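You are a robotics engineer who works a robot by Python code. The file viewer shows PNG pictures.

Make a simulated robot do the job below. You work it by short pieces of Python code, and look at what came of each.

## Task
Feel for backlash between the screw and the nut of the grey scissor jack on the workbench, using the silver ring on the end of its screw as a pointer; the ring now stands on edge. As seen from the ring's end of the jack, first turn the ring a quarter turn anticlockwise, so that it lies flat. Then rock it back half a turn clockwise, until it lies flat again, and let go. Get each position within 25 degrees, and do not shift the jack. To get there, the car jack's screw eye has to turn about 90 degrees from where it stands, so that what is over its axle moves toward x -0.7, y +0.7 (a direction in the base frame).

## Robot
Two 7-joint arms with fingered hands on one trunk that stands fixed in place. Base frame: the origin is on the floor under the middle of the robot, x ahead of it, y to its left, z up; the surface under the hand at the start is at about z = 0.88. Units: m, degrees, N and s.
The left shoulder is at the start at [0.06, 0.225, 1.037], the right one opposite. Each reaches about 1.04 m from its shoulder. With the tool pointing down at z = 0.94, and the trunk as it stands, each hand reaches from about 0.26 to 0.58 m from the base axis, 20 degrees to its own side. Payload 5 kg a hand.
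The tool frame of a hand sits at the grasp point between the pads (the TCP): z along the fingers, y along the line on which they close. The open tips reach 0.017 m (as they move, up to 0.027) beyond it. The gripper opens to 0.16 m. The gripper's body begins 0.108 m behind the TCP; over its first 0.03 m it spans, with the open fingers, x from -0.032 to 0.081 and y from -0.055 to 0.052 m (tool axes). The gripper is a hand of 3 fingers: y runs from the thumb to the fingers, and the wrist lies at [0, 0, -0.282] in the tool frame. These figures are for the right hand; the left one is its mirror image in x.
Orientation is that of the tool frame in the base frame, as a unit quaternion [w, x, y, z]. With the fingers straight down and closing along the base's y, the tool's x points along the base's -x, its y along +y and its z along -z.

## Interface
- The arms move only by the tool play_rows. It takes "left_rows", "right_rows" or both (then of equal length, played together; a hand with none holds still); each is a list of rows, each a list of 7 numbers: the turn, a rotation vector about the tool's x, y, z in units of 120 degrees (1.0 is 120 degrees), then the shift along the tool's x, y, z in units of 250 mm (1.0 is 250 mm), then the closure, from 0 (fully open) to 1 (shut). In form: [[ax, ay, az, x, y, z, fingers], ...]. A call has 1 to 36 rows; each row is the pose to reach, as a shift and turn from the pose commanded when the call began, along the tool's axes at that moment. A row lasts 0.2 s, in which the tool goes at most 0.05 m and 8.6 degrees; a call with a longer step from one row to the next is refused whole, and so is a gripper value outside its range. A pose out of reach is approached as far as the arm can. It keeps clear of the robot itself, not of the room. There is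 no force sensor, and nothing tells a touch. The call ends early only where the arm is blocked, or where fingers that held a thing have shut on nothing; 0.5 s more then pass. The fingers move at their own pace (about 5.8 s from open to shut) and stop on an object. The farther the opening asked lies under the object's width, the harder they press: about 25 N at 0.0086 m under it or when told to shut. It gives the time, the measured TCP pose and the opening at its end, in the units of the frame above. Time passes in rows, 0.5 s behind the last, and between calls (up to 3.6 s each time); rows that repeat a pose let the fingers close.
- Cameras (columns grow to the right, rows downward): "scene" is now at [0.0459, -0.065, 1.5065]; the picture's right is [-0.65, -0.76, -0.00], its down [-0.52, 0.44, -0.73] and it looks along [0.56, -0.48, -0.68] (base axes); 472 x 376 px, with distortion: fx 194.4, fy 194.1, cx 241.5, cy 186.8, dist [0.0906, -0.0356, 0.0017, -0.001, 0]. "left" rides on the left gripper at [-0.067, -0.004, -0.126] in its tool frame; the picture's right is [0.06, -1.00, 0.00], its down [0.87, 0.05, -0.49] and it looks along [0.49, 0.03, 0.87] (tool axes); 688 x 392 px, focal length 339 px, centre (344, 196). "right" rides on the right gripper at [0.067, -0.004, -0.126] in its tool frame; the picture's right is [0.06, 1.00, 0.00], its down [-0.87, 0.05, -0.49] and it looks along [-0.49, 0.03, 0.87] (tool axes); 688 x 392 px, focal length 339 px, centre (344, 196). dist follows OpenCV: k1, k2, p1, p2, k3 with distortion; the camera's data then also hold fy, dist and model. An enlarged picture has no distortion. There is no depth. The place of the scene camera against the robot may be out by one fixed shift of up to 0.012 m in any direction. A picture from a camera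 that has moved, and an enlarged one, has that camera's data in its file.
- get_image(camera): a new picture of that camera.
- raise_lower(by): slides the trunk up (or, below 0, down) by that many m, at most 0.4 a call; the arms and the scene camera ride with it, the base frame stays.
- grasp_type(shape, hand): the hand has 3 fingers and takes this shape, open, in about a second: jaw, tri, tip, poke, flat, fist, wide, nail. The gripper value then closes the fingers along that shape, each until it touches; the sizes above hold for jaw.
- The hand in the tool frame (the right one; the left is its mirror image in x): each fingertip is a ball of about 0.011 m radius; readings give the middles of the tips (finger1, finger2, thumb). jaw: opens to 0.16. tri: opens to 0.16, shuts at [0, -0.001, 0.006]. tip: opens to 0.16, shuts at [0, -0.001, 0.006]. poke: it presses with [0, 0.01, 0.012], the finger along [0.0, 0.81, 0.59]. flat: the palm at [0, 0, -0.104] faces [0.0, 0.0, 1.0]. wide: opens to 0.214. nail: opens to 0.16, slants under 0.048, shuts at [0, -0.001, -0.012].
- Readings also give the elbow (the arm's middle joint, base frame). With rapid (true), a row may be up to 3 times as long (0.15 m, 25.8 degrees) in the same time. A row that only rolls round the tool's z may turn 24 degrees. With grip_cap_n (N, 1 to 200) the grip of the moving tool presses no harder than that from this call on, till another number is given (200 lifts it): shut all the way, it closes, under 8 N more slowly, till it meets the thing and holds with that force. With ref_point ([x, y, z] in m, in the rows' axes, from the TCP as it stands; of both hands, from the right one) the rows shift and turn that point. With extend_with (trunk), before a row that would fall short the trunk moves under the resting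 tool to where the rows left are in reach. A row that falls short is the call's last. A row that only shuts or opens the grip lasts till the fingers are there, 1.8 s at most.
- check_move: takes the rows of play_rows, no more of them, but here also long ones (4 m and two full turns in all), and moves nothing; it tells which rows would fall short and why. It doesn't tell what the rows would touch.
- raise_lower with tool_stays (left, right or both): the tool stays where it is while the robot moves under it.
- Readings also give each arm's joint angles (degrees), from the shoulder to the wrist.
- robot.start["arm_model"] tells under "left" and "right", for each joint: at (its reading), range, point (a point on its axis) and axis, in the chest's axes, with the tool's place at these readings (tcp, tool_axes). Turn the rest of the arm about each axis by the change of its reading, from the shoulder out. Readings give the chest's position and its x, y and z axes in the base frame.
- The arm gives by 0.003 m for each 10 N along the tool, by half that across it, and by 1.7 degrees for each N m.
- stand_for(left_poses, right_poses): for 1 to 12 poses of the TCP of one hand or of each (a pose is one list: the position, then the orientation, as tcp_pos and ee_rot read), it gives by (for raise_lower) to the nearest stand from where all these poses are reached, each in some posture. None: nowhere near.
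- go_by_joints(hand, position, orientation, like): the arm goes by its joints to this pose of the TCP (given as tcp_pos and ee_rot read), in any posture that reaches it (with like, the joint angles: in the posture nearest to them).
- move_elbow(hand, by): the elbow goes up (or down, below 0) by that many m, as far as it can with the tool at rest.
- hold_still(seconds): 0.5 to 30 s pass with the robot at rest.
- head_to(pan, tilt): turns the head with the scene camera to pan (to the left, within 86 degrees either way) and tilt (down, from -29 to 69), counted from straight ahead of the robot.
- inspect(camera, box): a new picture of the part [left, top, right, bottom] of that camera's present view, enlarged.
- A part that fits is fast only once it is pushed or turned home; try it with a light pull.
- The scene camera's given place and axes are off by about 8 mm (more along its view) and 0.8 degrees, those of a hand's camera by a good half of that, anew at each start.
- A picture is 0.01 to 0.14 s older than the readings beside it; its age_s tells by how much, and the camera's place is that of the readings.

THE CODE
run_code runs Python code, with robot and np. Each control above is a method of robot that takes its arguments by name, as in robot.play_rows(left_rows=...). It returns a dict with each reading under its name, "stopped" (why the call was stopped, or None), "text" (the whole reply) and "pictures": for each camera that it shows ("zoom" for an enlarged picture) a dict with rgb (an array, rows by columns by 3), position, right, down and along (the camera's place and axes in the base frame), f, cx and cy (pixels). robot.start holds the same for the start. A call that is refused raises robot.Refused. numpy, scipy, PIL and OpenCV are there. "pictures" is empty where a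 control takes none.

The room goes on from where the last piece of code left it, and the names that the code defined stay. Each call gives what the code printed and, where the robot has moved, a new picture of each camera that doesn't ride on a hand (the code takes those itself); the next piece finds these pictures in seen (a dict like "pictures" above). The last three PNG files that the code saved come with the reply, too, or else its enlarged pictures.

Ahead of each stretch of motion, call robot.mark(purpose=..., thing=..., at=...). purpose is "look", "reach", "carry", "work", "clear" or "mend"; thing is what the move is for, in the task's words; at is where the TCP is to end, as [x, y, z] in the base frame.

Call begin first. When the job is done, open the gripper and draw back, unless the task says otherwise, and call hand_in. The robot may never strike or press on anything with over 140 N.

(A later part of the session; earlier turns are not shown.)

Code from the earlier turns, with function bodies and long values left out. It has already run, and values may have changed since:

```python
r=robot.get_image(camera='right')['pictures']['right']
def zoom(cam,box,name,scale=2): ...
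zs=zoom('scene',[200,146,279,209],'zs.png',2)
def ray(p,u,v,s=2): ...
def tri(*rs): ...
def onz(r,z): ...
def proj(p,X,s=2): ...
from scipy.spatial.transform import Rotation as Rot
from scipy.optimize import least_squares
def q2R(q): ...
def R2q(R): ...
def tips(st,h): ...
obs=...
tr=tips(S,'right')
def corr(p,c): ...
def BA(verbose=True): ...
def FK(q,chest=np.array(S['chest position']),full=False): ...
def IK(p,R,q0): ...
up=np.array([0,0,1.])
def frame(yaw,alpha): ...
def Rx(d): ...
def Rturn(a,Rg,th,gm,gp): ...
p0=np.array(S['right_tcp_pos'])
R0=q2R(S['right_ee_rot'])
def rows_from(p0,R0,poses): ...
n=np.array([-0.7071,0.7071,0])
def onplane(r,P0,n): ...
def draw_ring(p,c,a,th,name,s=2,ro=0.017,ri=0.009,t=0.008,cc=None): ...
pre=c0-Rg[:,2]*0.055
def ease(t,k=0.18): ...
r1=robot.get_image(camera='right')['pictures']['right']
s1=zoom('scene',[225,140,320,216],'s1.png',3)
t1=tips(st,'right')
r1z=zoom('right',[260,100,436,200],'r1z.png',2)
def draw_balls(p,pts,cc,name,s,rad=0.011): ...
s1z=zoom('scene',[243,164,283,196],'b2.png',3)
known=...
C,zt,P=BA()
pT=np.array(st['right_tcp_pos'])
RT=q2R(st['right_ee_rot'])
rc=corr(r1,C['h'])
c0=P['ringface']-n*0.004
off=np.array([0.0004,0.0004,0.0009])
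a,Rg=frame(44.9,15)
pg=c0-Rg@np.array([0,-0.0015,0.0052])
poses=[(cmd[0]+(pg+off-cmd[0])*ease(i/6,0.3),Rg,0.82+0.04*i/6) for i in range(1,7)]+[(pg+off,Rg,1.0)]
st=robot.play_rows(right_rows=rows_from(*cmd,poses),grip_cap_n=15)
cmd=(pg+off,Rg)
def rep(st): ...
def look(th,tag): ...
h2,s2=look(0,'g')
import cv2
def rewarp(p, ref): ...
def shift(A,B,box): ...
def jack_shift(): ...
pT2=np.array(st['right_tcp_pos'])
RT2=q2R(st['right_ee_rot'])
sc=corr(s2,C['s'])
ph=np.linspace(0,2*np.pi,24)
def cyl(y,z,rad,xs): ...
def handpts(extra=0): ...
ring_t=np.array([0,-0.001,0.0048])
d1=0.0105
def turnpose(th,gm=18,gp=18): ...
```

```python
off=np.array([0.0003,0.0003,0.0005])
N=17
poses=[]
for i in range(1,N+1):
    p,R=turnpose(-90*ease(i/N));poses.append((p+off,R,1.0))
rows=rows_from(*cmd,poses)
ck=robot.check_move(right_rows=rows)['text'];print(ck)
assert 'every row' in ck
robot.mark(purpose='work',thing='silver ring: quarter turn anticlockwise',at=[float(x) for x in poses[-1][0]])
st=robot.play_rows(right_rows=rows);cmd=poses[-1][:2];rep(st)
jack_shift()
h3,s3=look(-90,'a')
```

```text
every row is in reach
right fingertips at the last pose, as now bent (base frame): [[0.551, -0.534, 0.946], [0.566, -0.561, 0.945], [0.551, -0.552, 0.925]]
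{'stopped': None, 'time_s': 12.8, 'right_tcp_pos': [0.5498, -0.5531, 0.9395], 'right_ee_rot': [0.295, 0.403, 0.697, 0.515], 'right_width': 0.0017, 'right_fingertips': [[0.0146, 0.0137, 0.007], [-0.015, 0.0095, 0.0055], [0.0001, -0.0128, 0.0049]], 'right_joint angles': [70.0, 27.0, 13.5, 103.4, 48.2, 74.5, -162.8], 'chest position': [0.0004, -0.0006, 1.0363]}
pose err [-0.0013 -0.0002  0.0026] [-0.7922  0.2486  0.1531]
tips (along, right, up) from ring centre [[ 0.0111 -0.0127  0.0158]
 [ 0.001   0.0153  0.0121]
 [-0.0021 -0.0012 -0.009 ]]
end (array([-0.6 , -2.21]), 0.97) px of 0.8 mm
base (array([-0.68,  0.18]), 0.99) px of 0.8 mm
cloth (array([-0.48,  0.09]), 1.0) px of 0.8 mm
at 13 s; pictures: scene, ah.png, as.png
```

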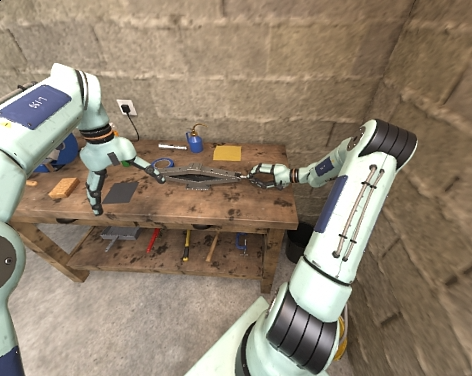

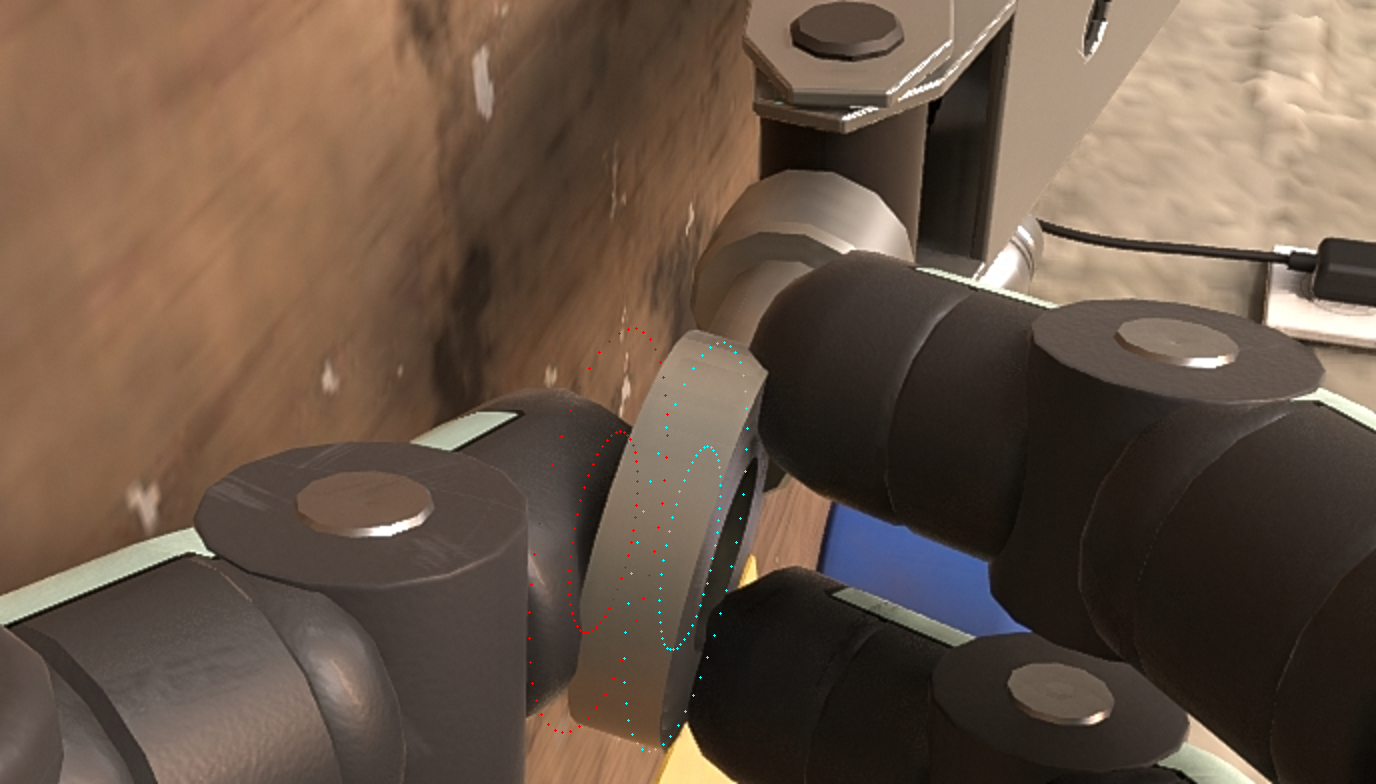

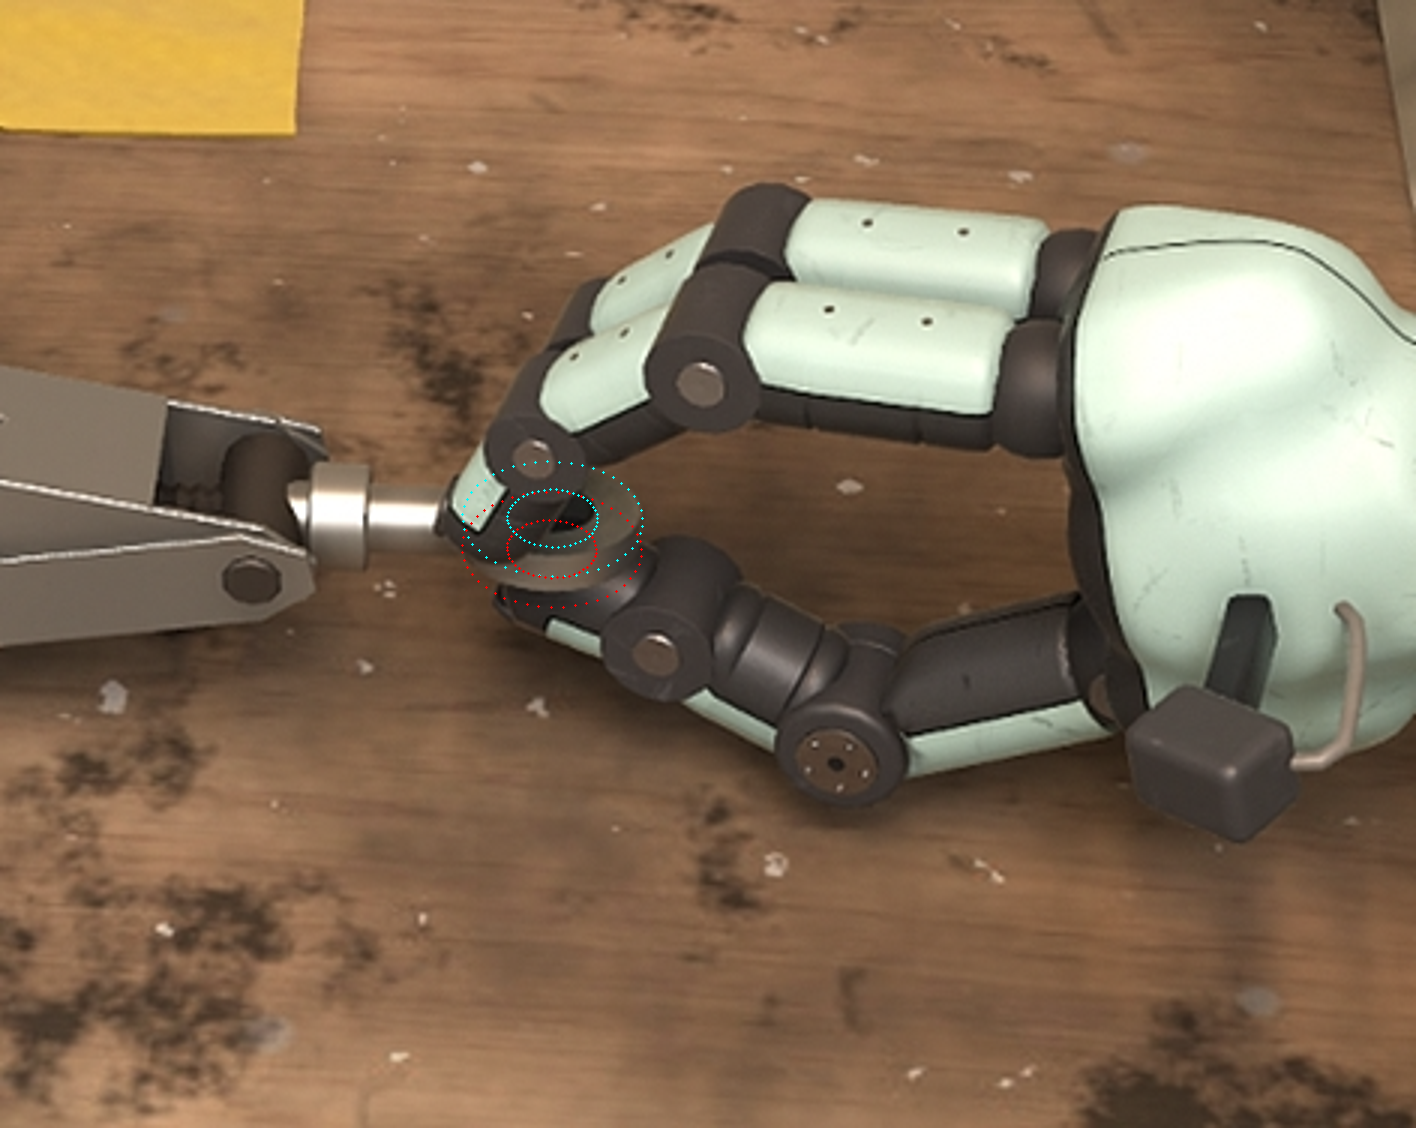

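```python
def fit_ring(data,th0):
    phs=np.linspace(0,2*np.pi,1500)
    def f(x):
        u=Rot.from_rotvec(a*np.radians(x[0])).apply(up);nn=np.cross(a,u);out=list(x[1:]/3)
        for pic,cc,s,sg,rr,pts in data:
            X=c0+x[1:]/1000+nn*sg*0.004+rr*(np.outer(np.cos(phs),a)+np.outer(np.sin(phs),u))
            uv=proj(corr(pic,cc),X,s)
            out+=[np.linalg.norm(uv-p,axis=1).min()/2 for p in np.array(pts)]
        return out
    s=least_squares(f,[th0,0,0,1.],diff_step=1e-3);return s.x,s.cost
x,cst=fit_ring([(h3,C['h'],2,1,0.018,[(767,372),(750,412),(720,497),(690,590),(668,672),(662,738),(688,715),(762,500)]),
 (h3,C['h'],2,1,0.009,[(755,458),(730,520),(708,600)]),
 (h3,C['h'],2,-1,0.018,[(690,333),(660,372),(630,440),(600,530),(578,630),(570,700)])],-82)
print(x,cst)
draw_ring(h3,c0+x[1:]/1000,a,x[0],'ah.png',ro=0.018,cc=C['h']);draw_ring(s3,c0+x[1:]/1000,a,x[0],'as.png',s=3,ro=0.018,cc=C['s'])
print('TCP from camera - cmd',h3['position']-q2R(st['right_ee_rot'])@np.array([0.0673,-0.004,-0.127])-cmd[0])
```

```text
[-81.4694   1.1805   0.6355   2.9639] 8.998489176435953
TCP from camera - cmd [-0.0013 -0.0009  0.0027]
at 13 s; pictures: ah.png, as.png
```

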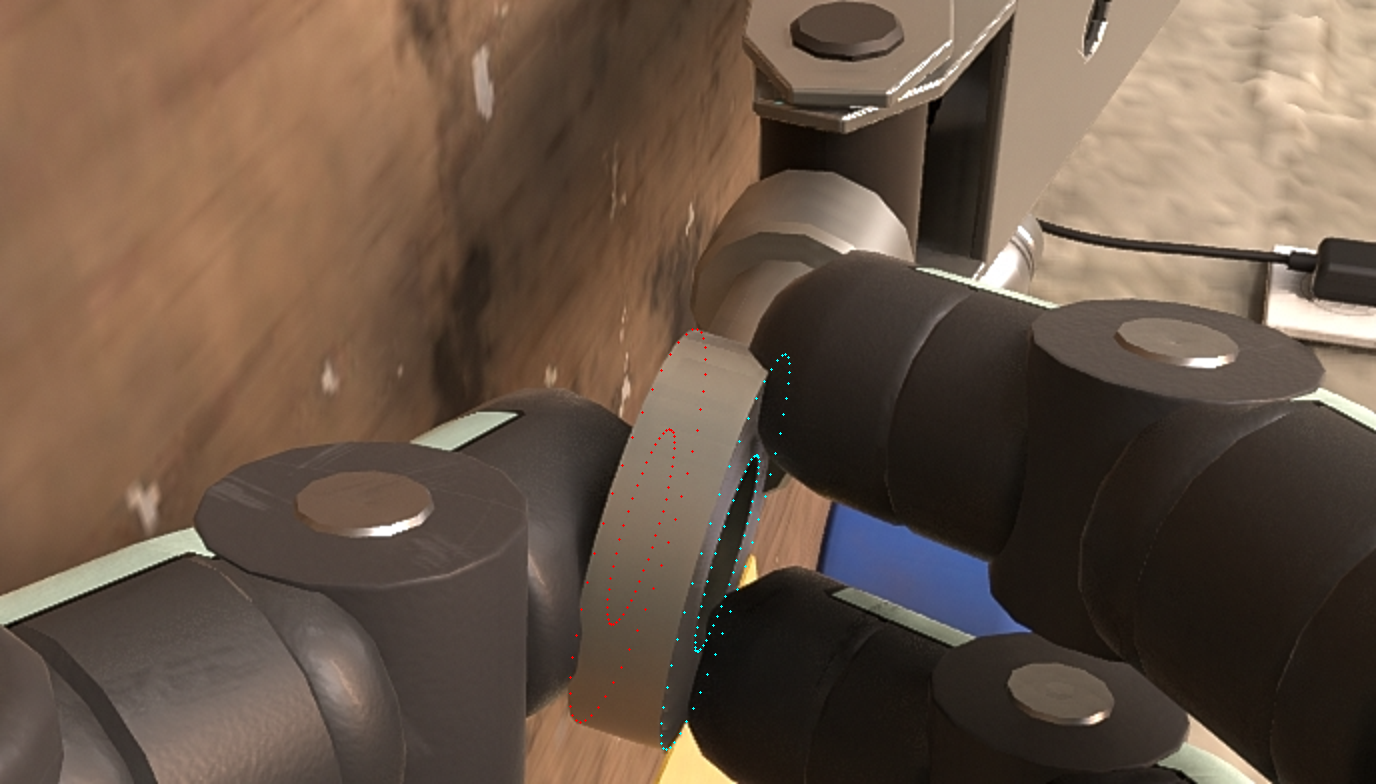

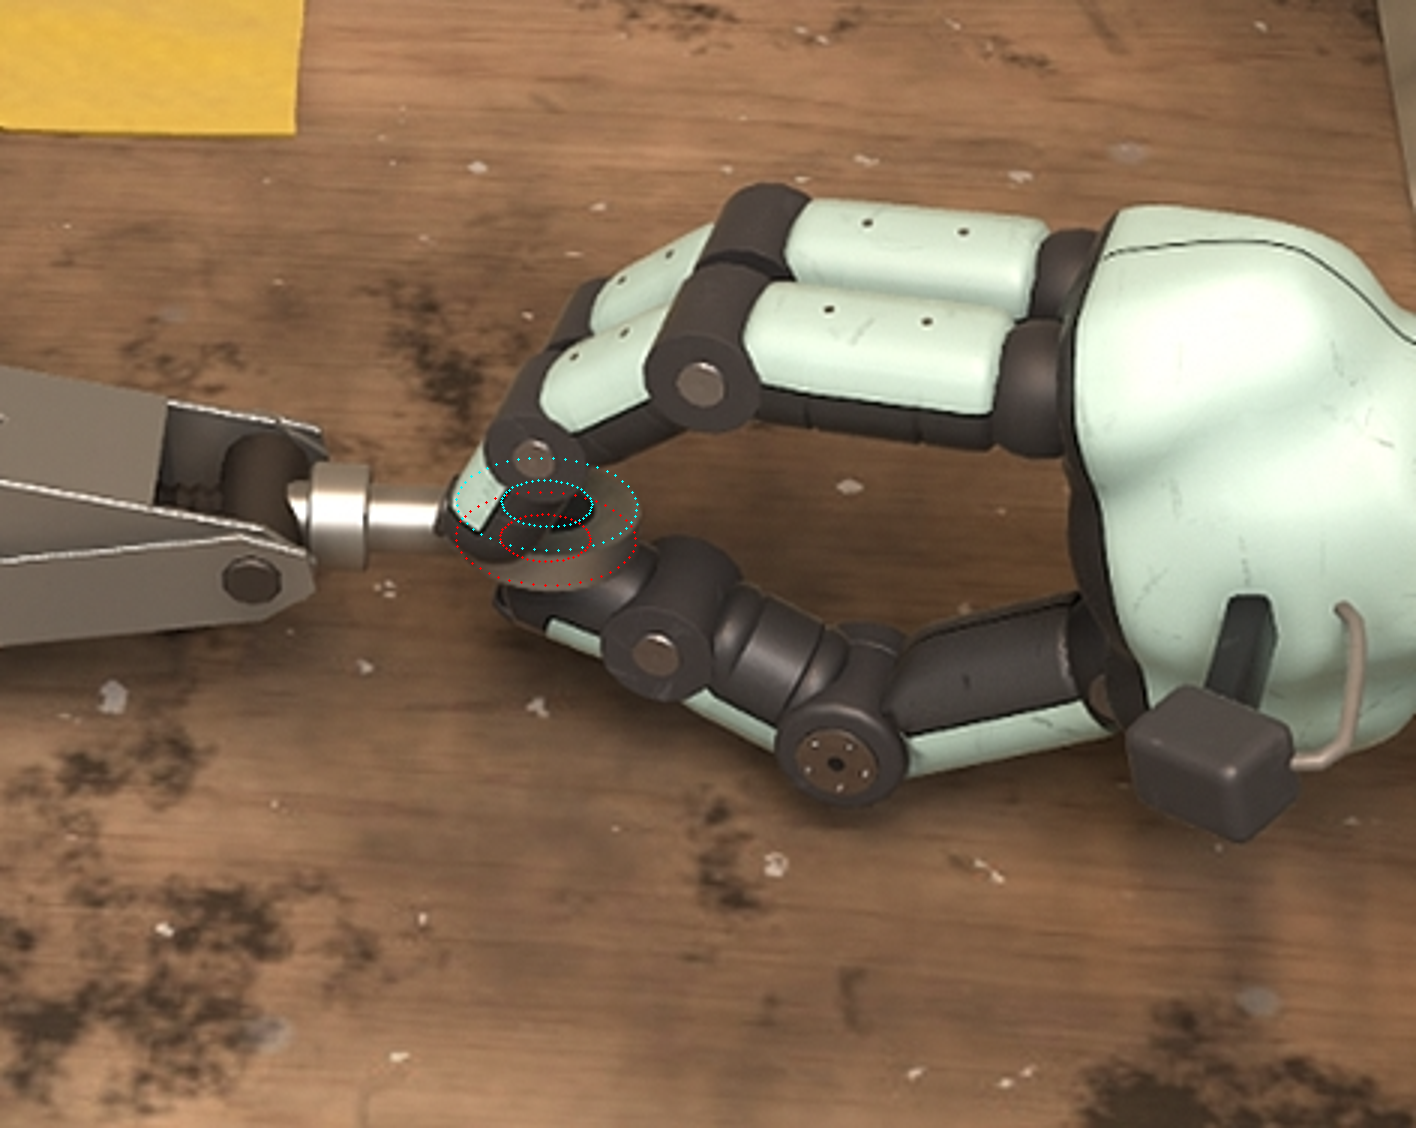

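```python
N=31
poses=[]
for i in range(1,N+1):
    th=-90+184*ease(i/N,0.12)
    p,R=turnpose(th,18,19);poses.append((p+off,R,1.0))
print('least clearance',min((handpts()@R.T+p)[:,2].min()-zt for p,R,g in poses))
rows=rows_from(*cmd,poses)
ck=robot.check_move(right_rows=rows)['text'];print(ck)
assert 'every row' in ck
robot.mark(purpose='work',thing='silver ring: half a turn clockwise',at=[float(x) for x in poses[-1][0]])
st=robot.play_rows(right_rows=rows);cmd=poses[-1][:2];rep(st)
jack_shift()
h4,s4=look(90,'b')
```

```text
least clearance 0.01019175083089574
every row is in reach
right fingertips at the last pose, as now bent (base frame): [[0.562, -0.562, 0.92], [0.537, -0.547, 0.926], [0.554, -0.55, 0.947]]
{'stopped': None, 'time_s': 19.2, 'right_tcp_pos': [0.5487, -0.5567, 0.9343], 'right_ee_rot': [-0.577, 0.774, -0.228, 0.128], 'right_width': 0.0, 'right_fingertips': [[0.0155, 0.011, 0.0072], [-0.0152, 0.0125, 0.0079], [0.0, -0.01, 0.0038]], 'right_joint angles': [46.9, 44.0, -17.5, 67.5, 14.6, 126.3, 4.0], 'chest position': [0.0012, -0.0008, 1.0362]}
pose err [-0.0005  0.0016 -0.0014] [ 0.3251  0.077  -0.1222]
tips (along, right, up) from ring centre [[ 0.0009  0.0137 -0.0141]
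 [-0.0068 -0.0161 -0.0138]
 [ 0.0003 -0.0007  0.0079]]
end (array([0.47, 1.62]), 0.96) px of 0.8 mm
base (array([ 0.27, -0.09]), 0.99) px of 0.8 mm
cloth (array([-0.23, -0.24]), 1.0) px of 0.8 mm
at 19 s; pictures: scene, bh.png, bs.png
```

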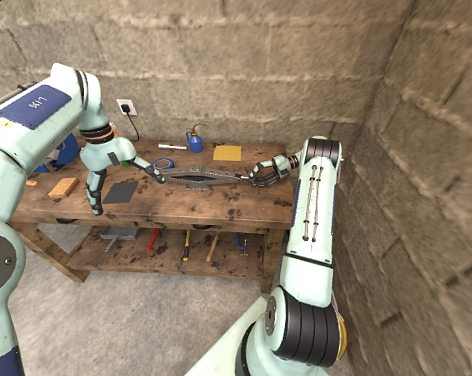

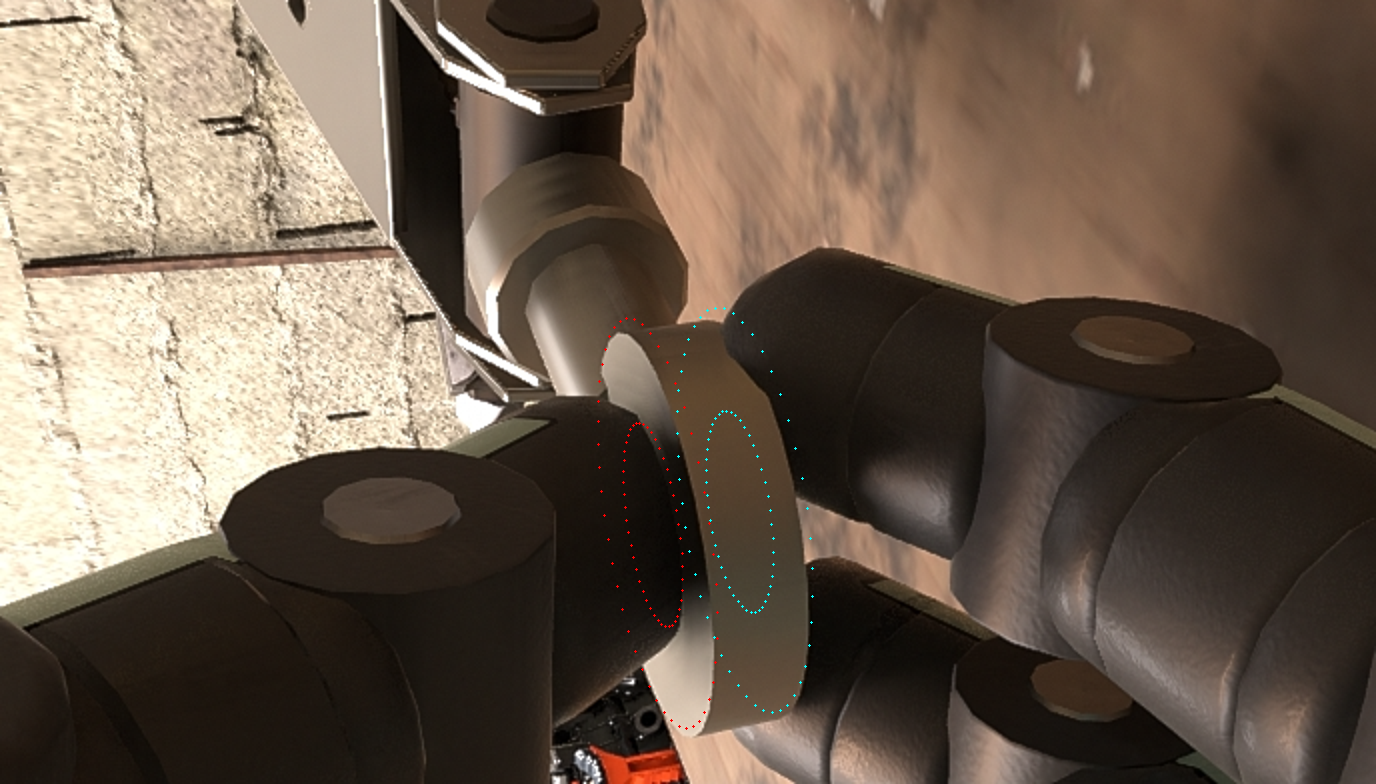

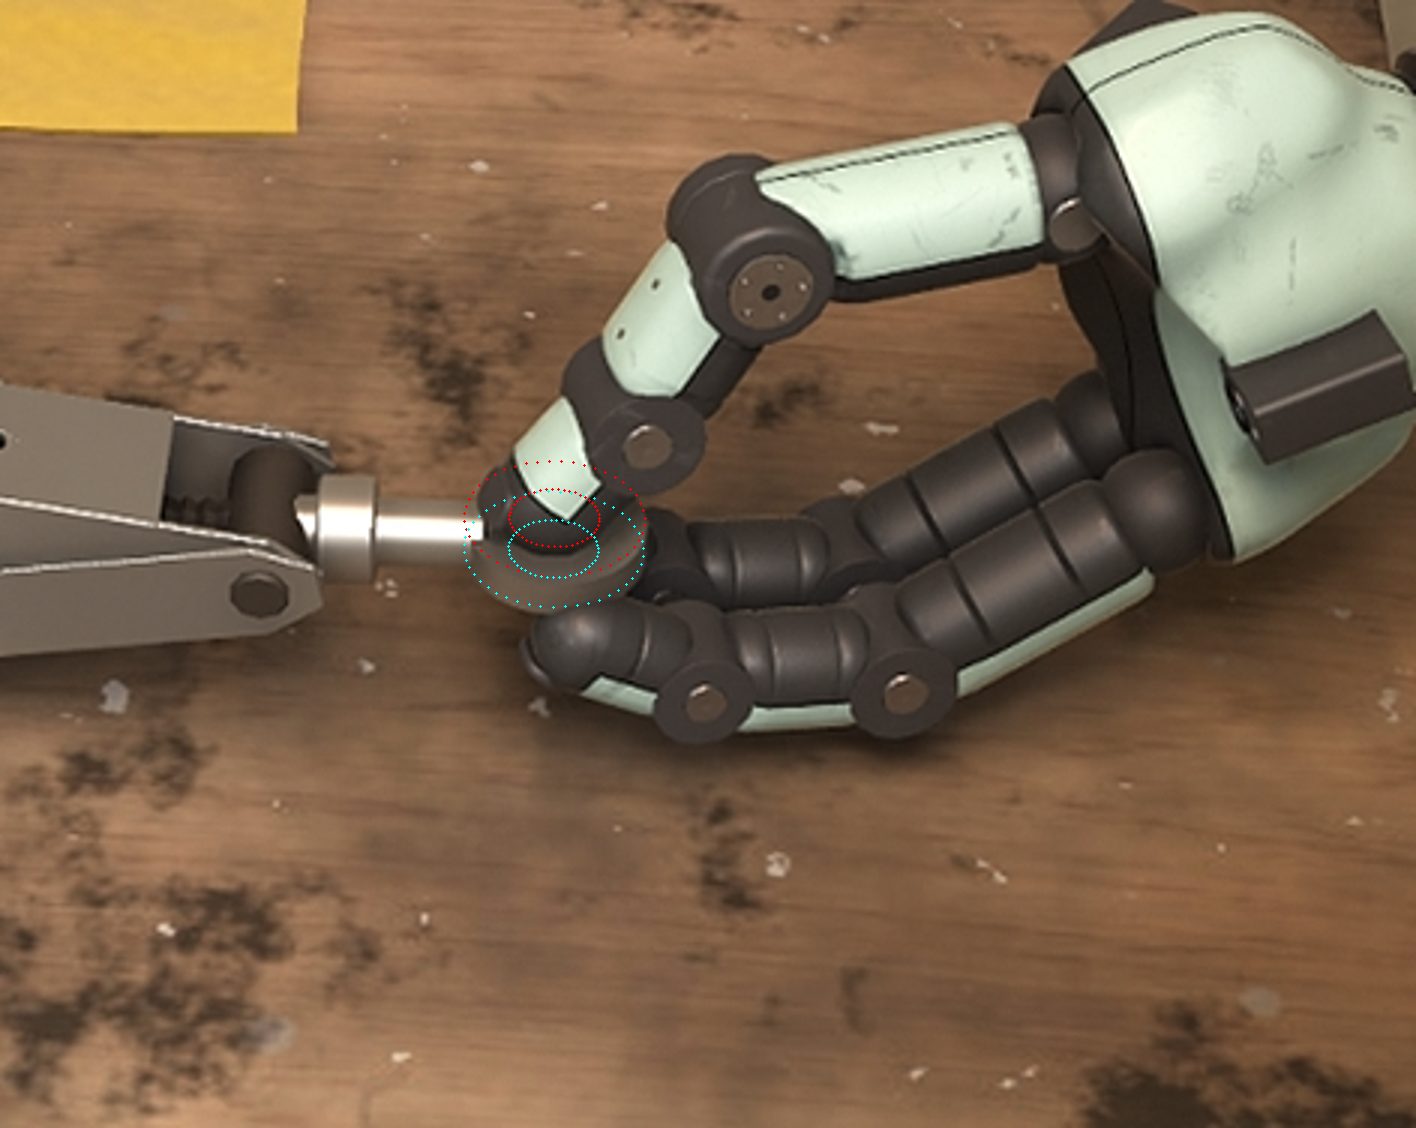

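```python
pS,RS=cmd
poses=[(pS+up*0.0005,RS,0.875),(pS+up*0.001,RS,0.875),(pS+up*0.0015,RS,0.875),(pS+up*0.002,RS,0.875),(pS+up*0.0025-a*0.001,RS,0.875)]
for b,h,g in [(0.006,0.003,0.875),(0.016,0.0035,0.875),(0.029,0.006,0.875),(0.043,0.013,0.875),(0.056,0.025,0.84),(0.067,0.042,0.75),(0.076,0.062,0.6),(0.083,0.084,0.45),(0.087,0.105,0.3),(0.089,0.122,0.15),(0.09,0.134,0.0),(0.09,0.14,0.0)]:
    poses.append((pS-a*b+up*h,RS,g))
rows=rows_from(*cmd,poses)
ck=robot.check_move(right_rows=rows)['text'];print(ck)
assert 'every row' in ck
robot.mark(purpose='clear',thing='silver ring',at=[float(x) for x in poses[-1][0]])
st=robot.play_rows(right_rows=rows);cmd=poses[-1][:2];rep(st)
jack_shift()
s5=robot.inspect(camera='scene',box=[235,166,262,188])['pictures']['zoom']
draw_ring(s5,c0,a,90,'e1.png',ro=0.018,cc=C['s'])
s6=zoom('scene',[150,120,300,230],'e2.png',2)
```

```text
every row is in reach
right fingertips at the last pose, as now bent (base frame): [[0.499, -0.625, 1.063], [0.473, -0.61, 1.063], [0.489, -0.615, 1.085]]
{'stopped': None, 'time_s': 24.1, 'right_tcp_pos': [0.486, -0.6203, 1.075], 'right_ee_rot': [-0.575, 0.776, -0.228, 0.126], 'right_width': 0.0807, 'right_fingertips': [[0.015, 0.0509, 0.0073], [-0.015, 0.0496, 0.0078], [0.0003, -0.0523, 0.0049]], 'right_joint angles': [58.0, 36.5, -7.5, 54.3, -7.1, 150.5, 1.2], 'chest position': [0.0009, -0.0008, 1.0362]}
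pose err [ 0.0005  0.0015 -0.0007] [-0.0367 -0.0772 -0.0718]
tips (along, right, up) from ring centre [[-0.101   0.0147  0.0886]
 [-0.108  -0.0143  0.0917]
 [-0.0746 -0.0008  0.1883]]
end (array([0.13, 1.69]), 0.96) px of 0.8 mm
base (array([ 0.02, -0.02]), 0.99) px of 0.8 mm
cloth (array([-0.52, -0.02]), 1.0) px of 0.8 mm
{'position': array([ 0.0459, -0.0651,  1.5065]), 'right': array([-0.6503, -0.7597, -0.0001]), 'down': array([-0.5151,  0.4411, -0.7349]), 'along': array([ 0.5583, -0.4778, -0.6782]), 'f': 620.9, 'cx': 286.5, 'cy': 225.3, 'age_s': 0.016} (376, 472, 3)
at 25 s; pictures: scene, e1.png, e2.png
```

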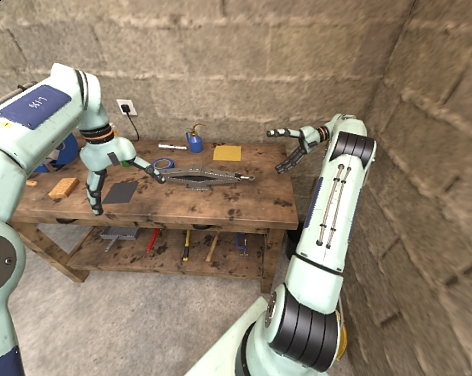

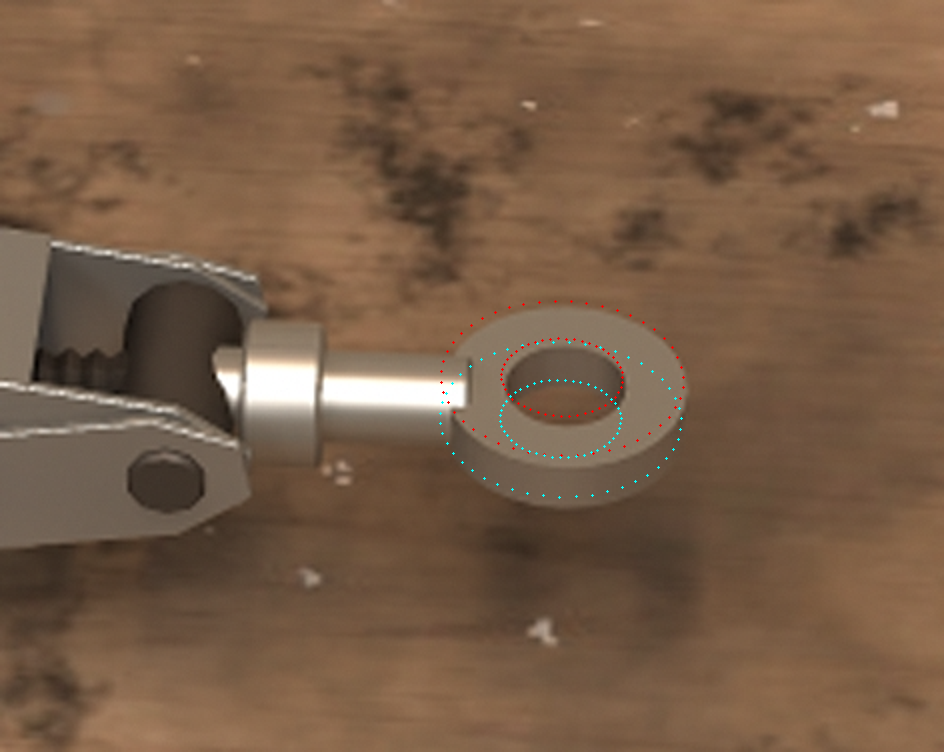

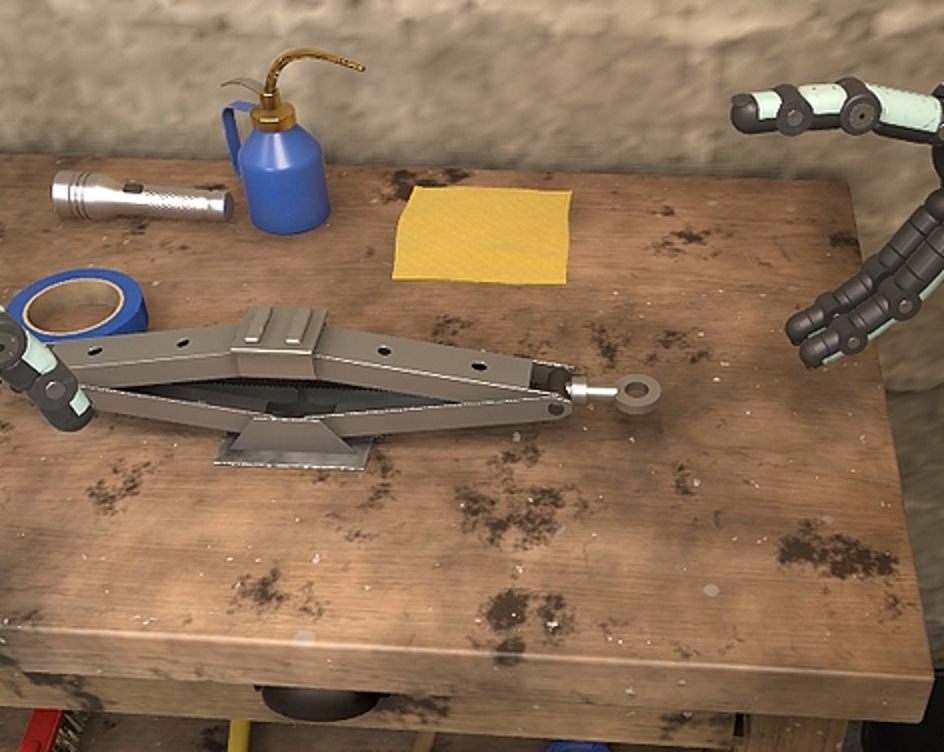

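Request:
hand_in()

```text
Handed in.
```

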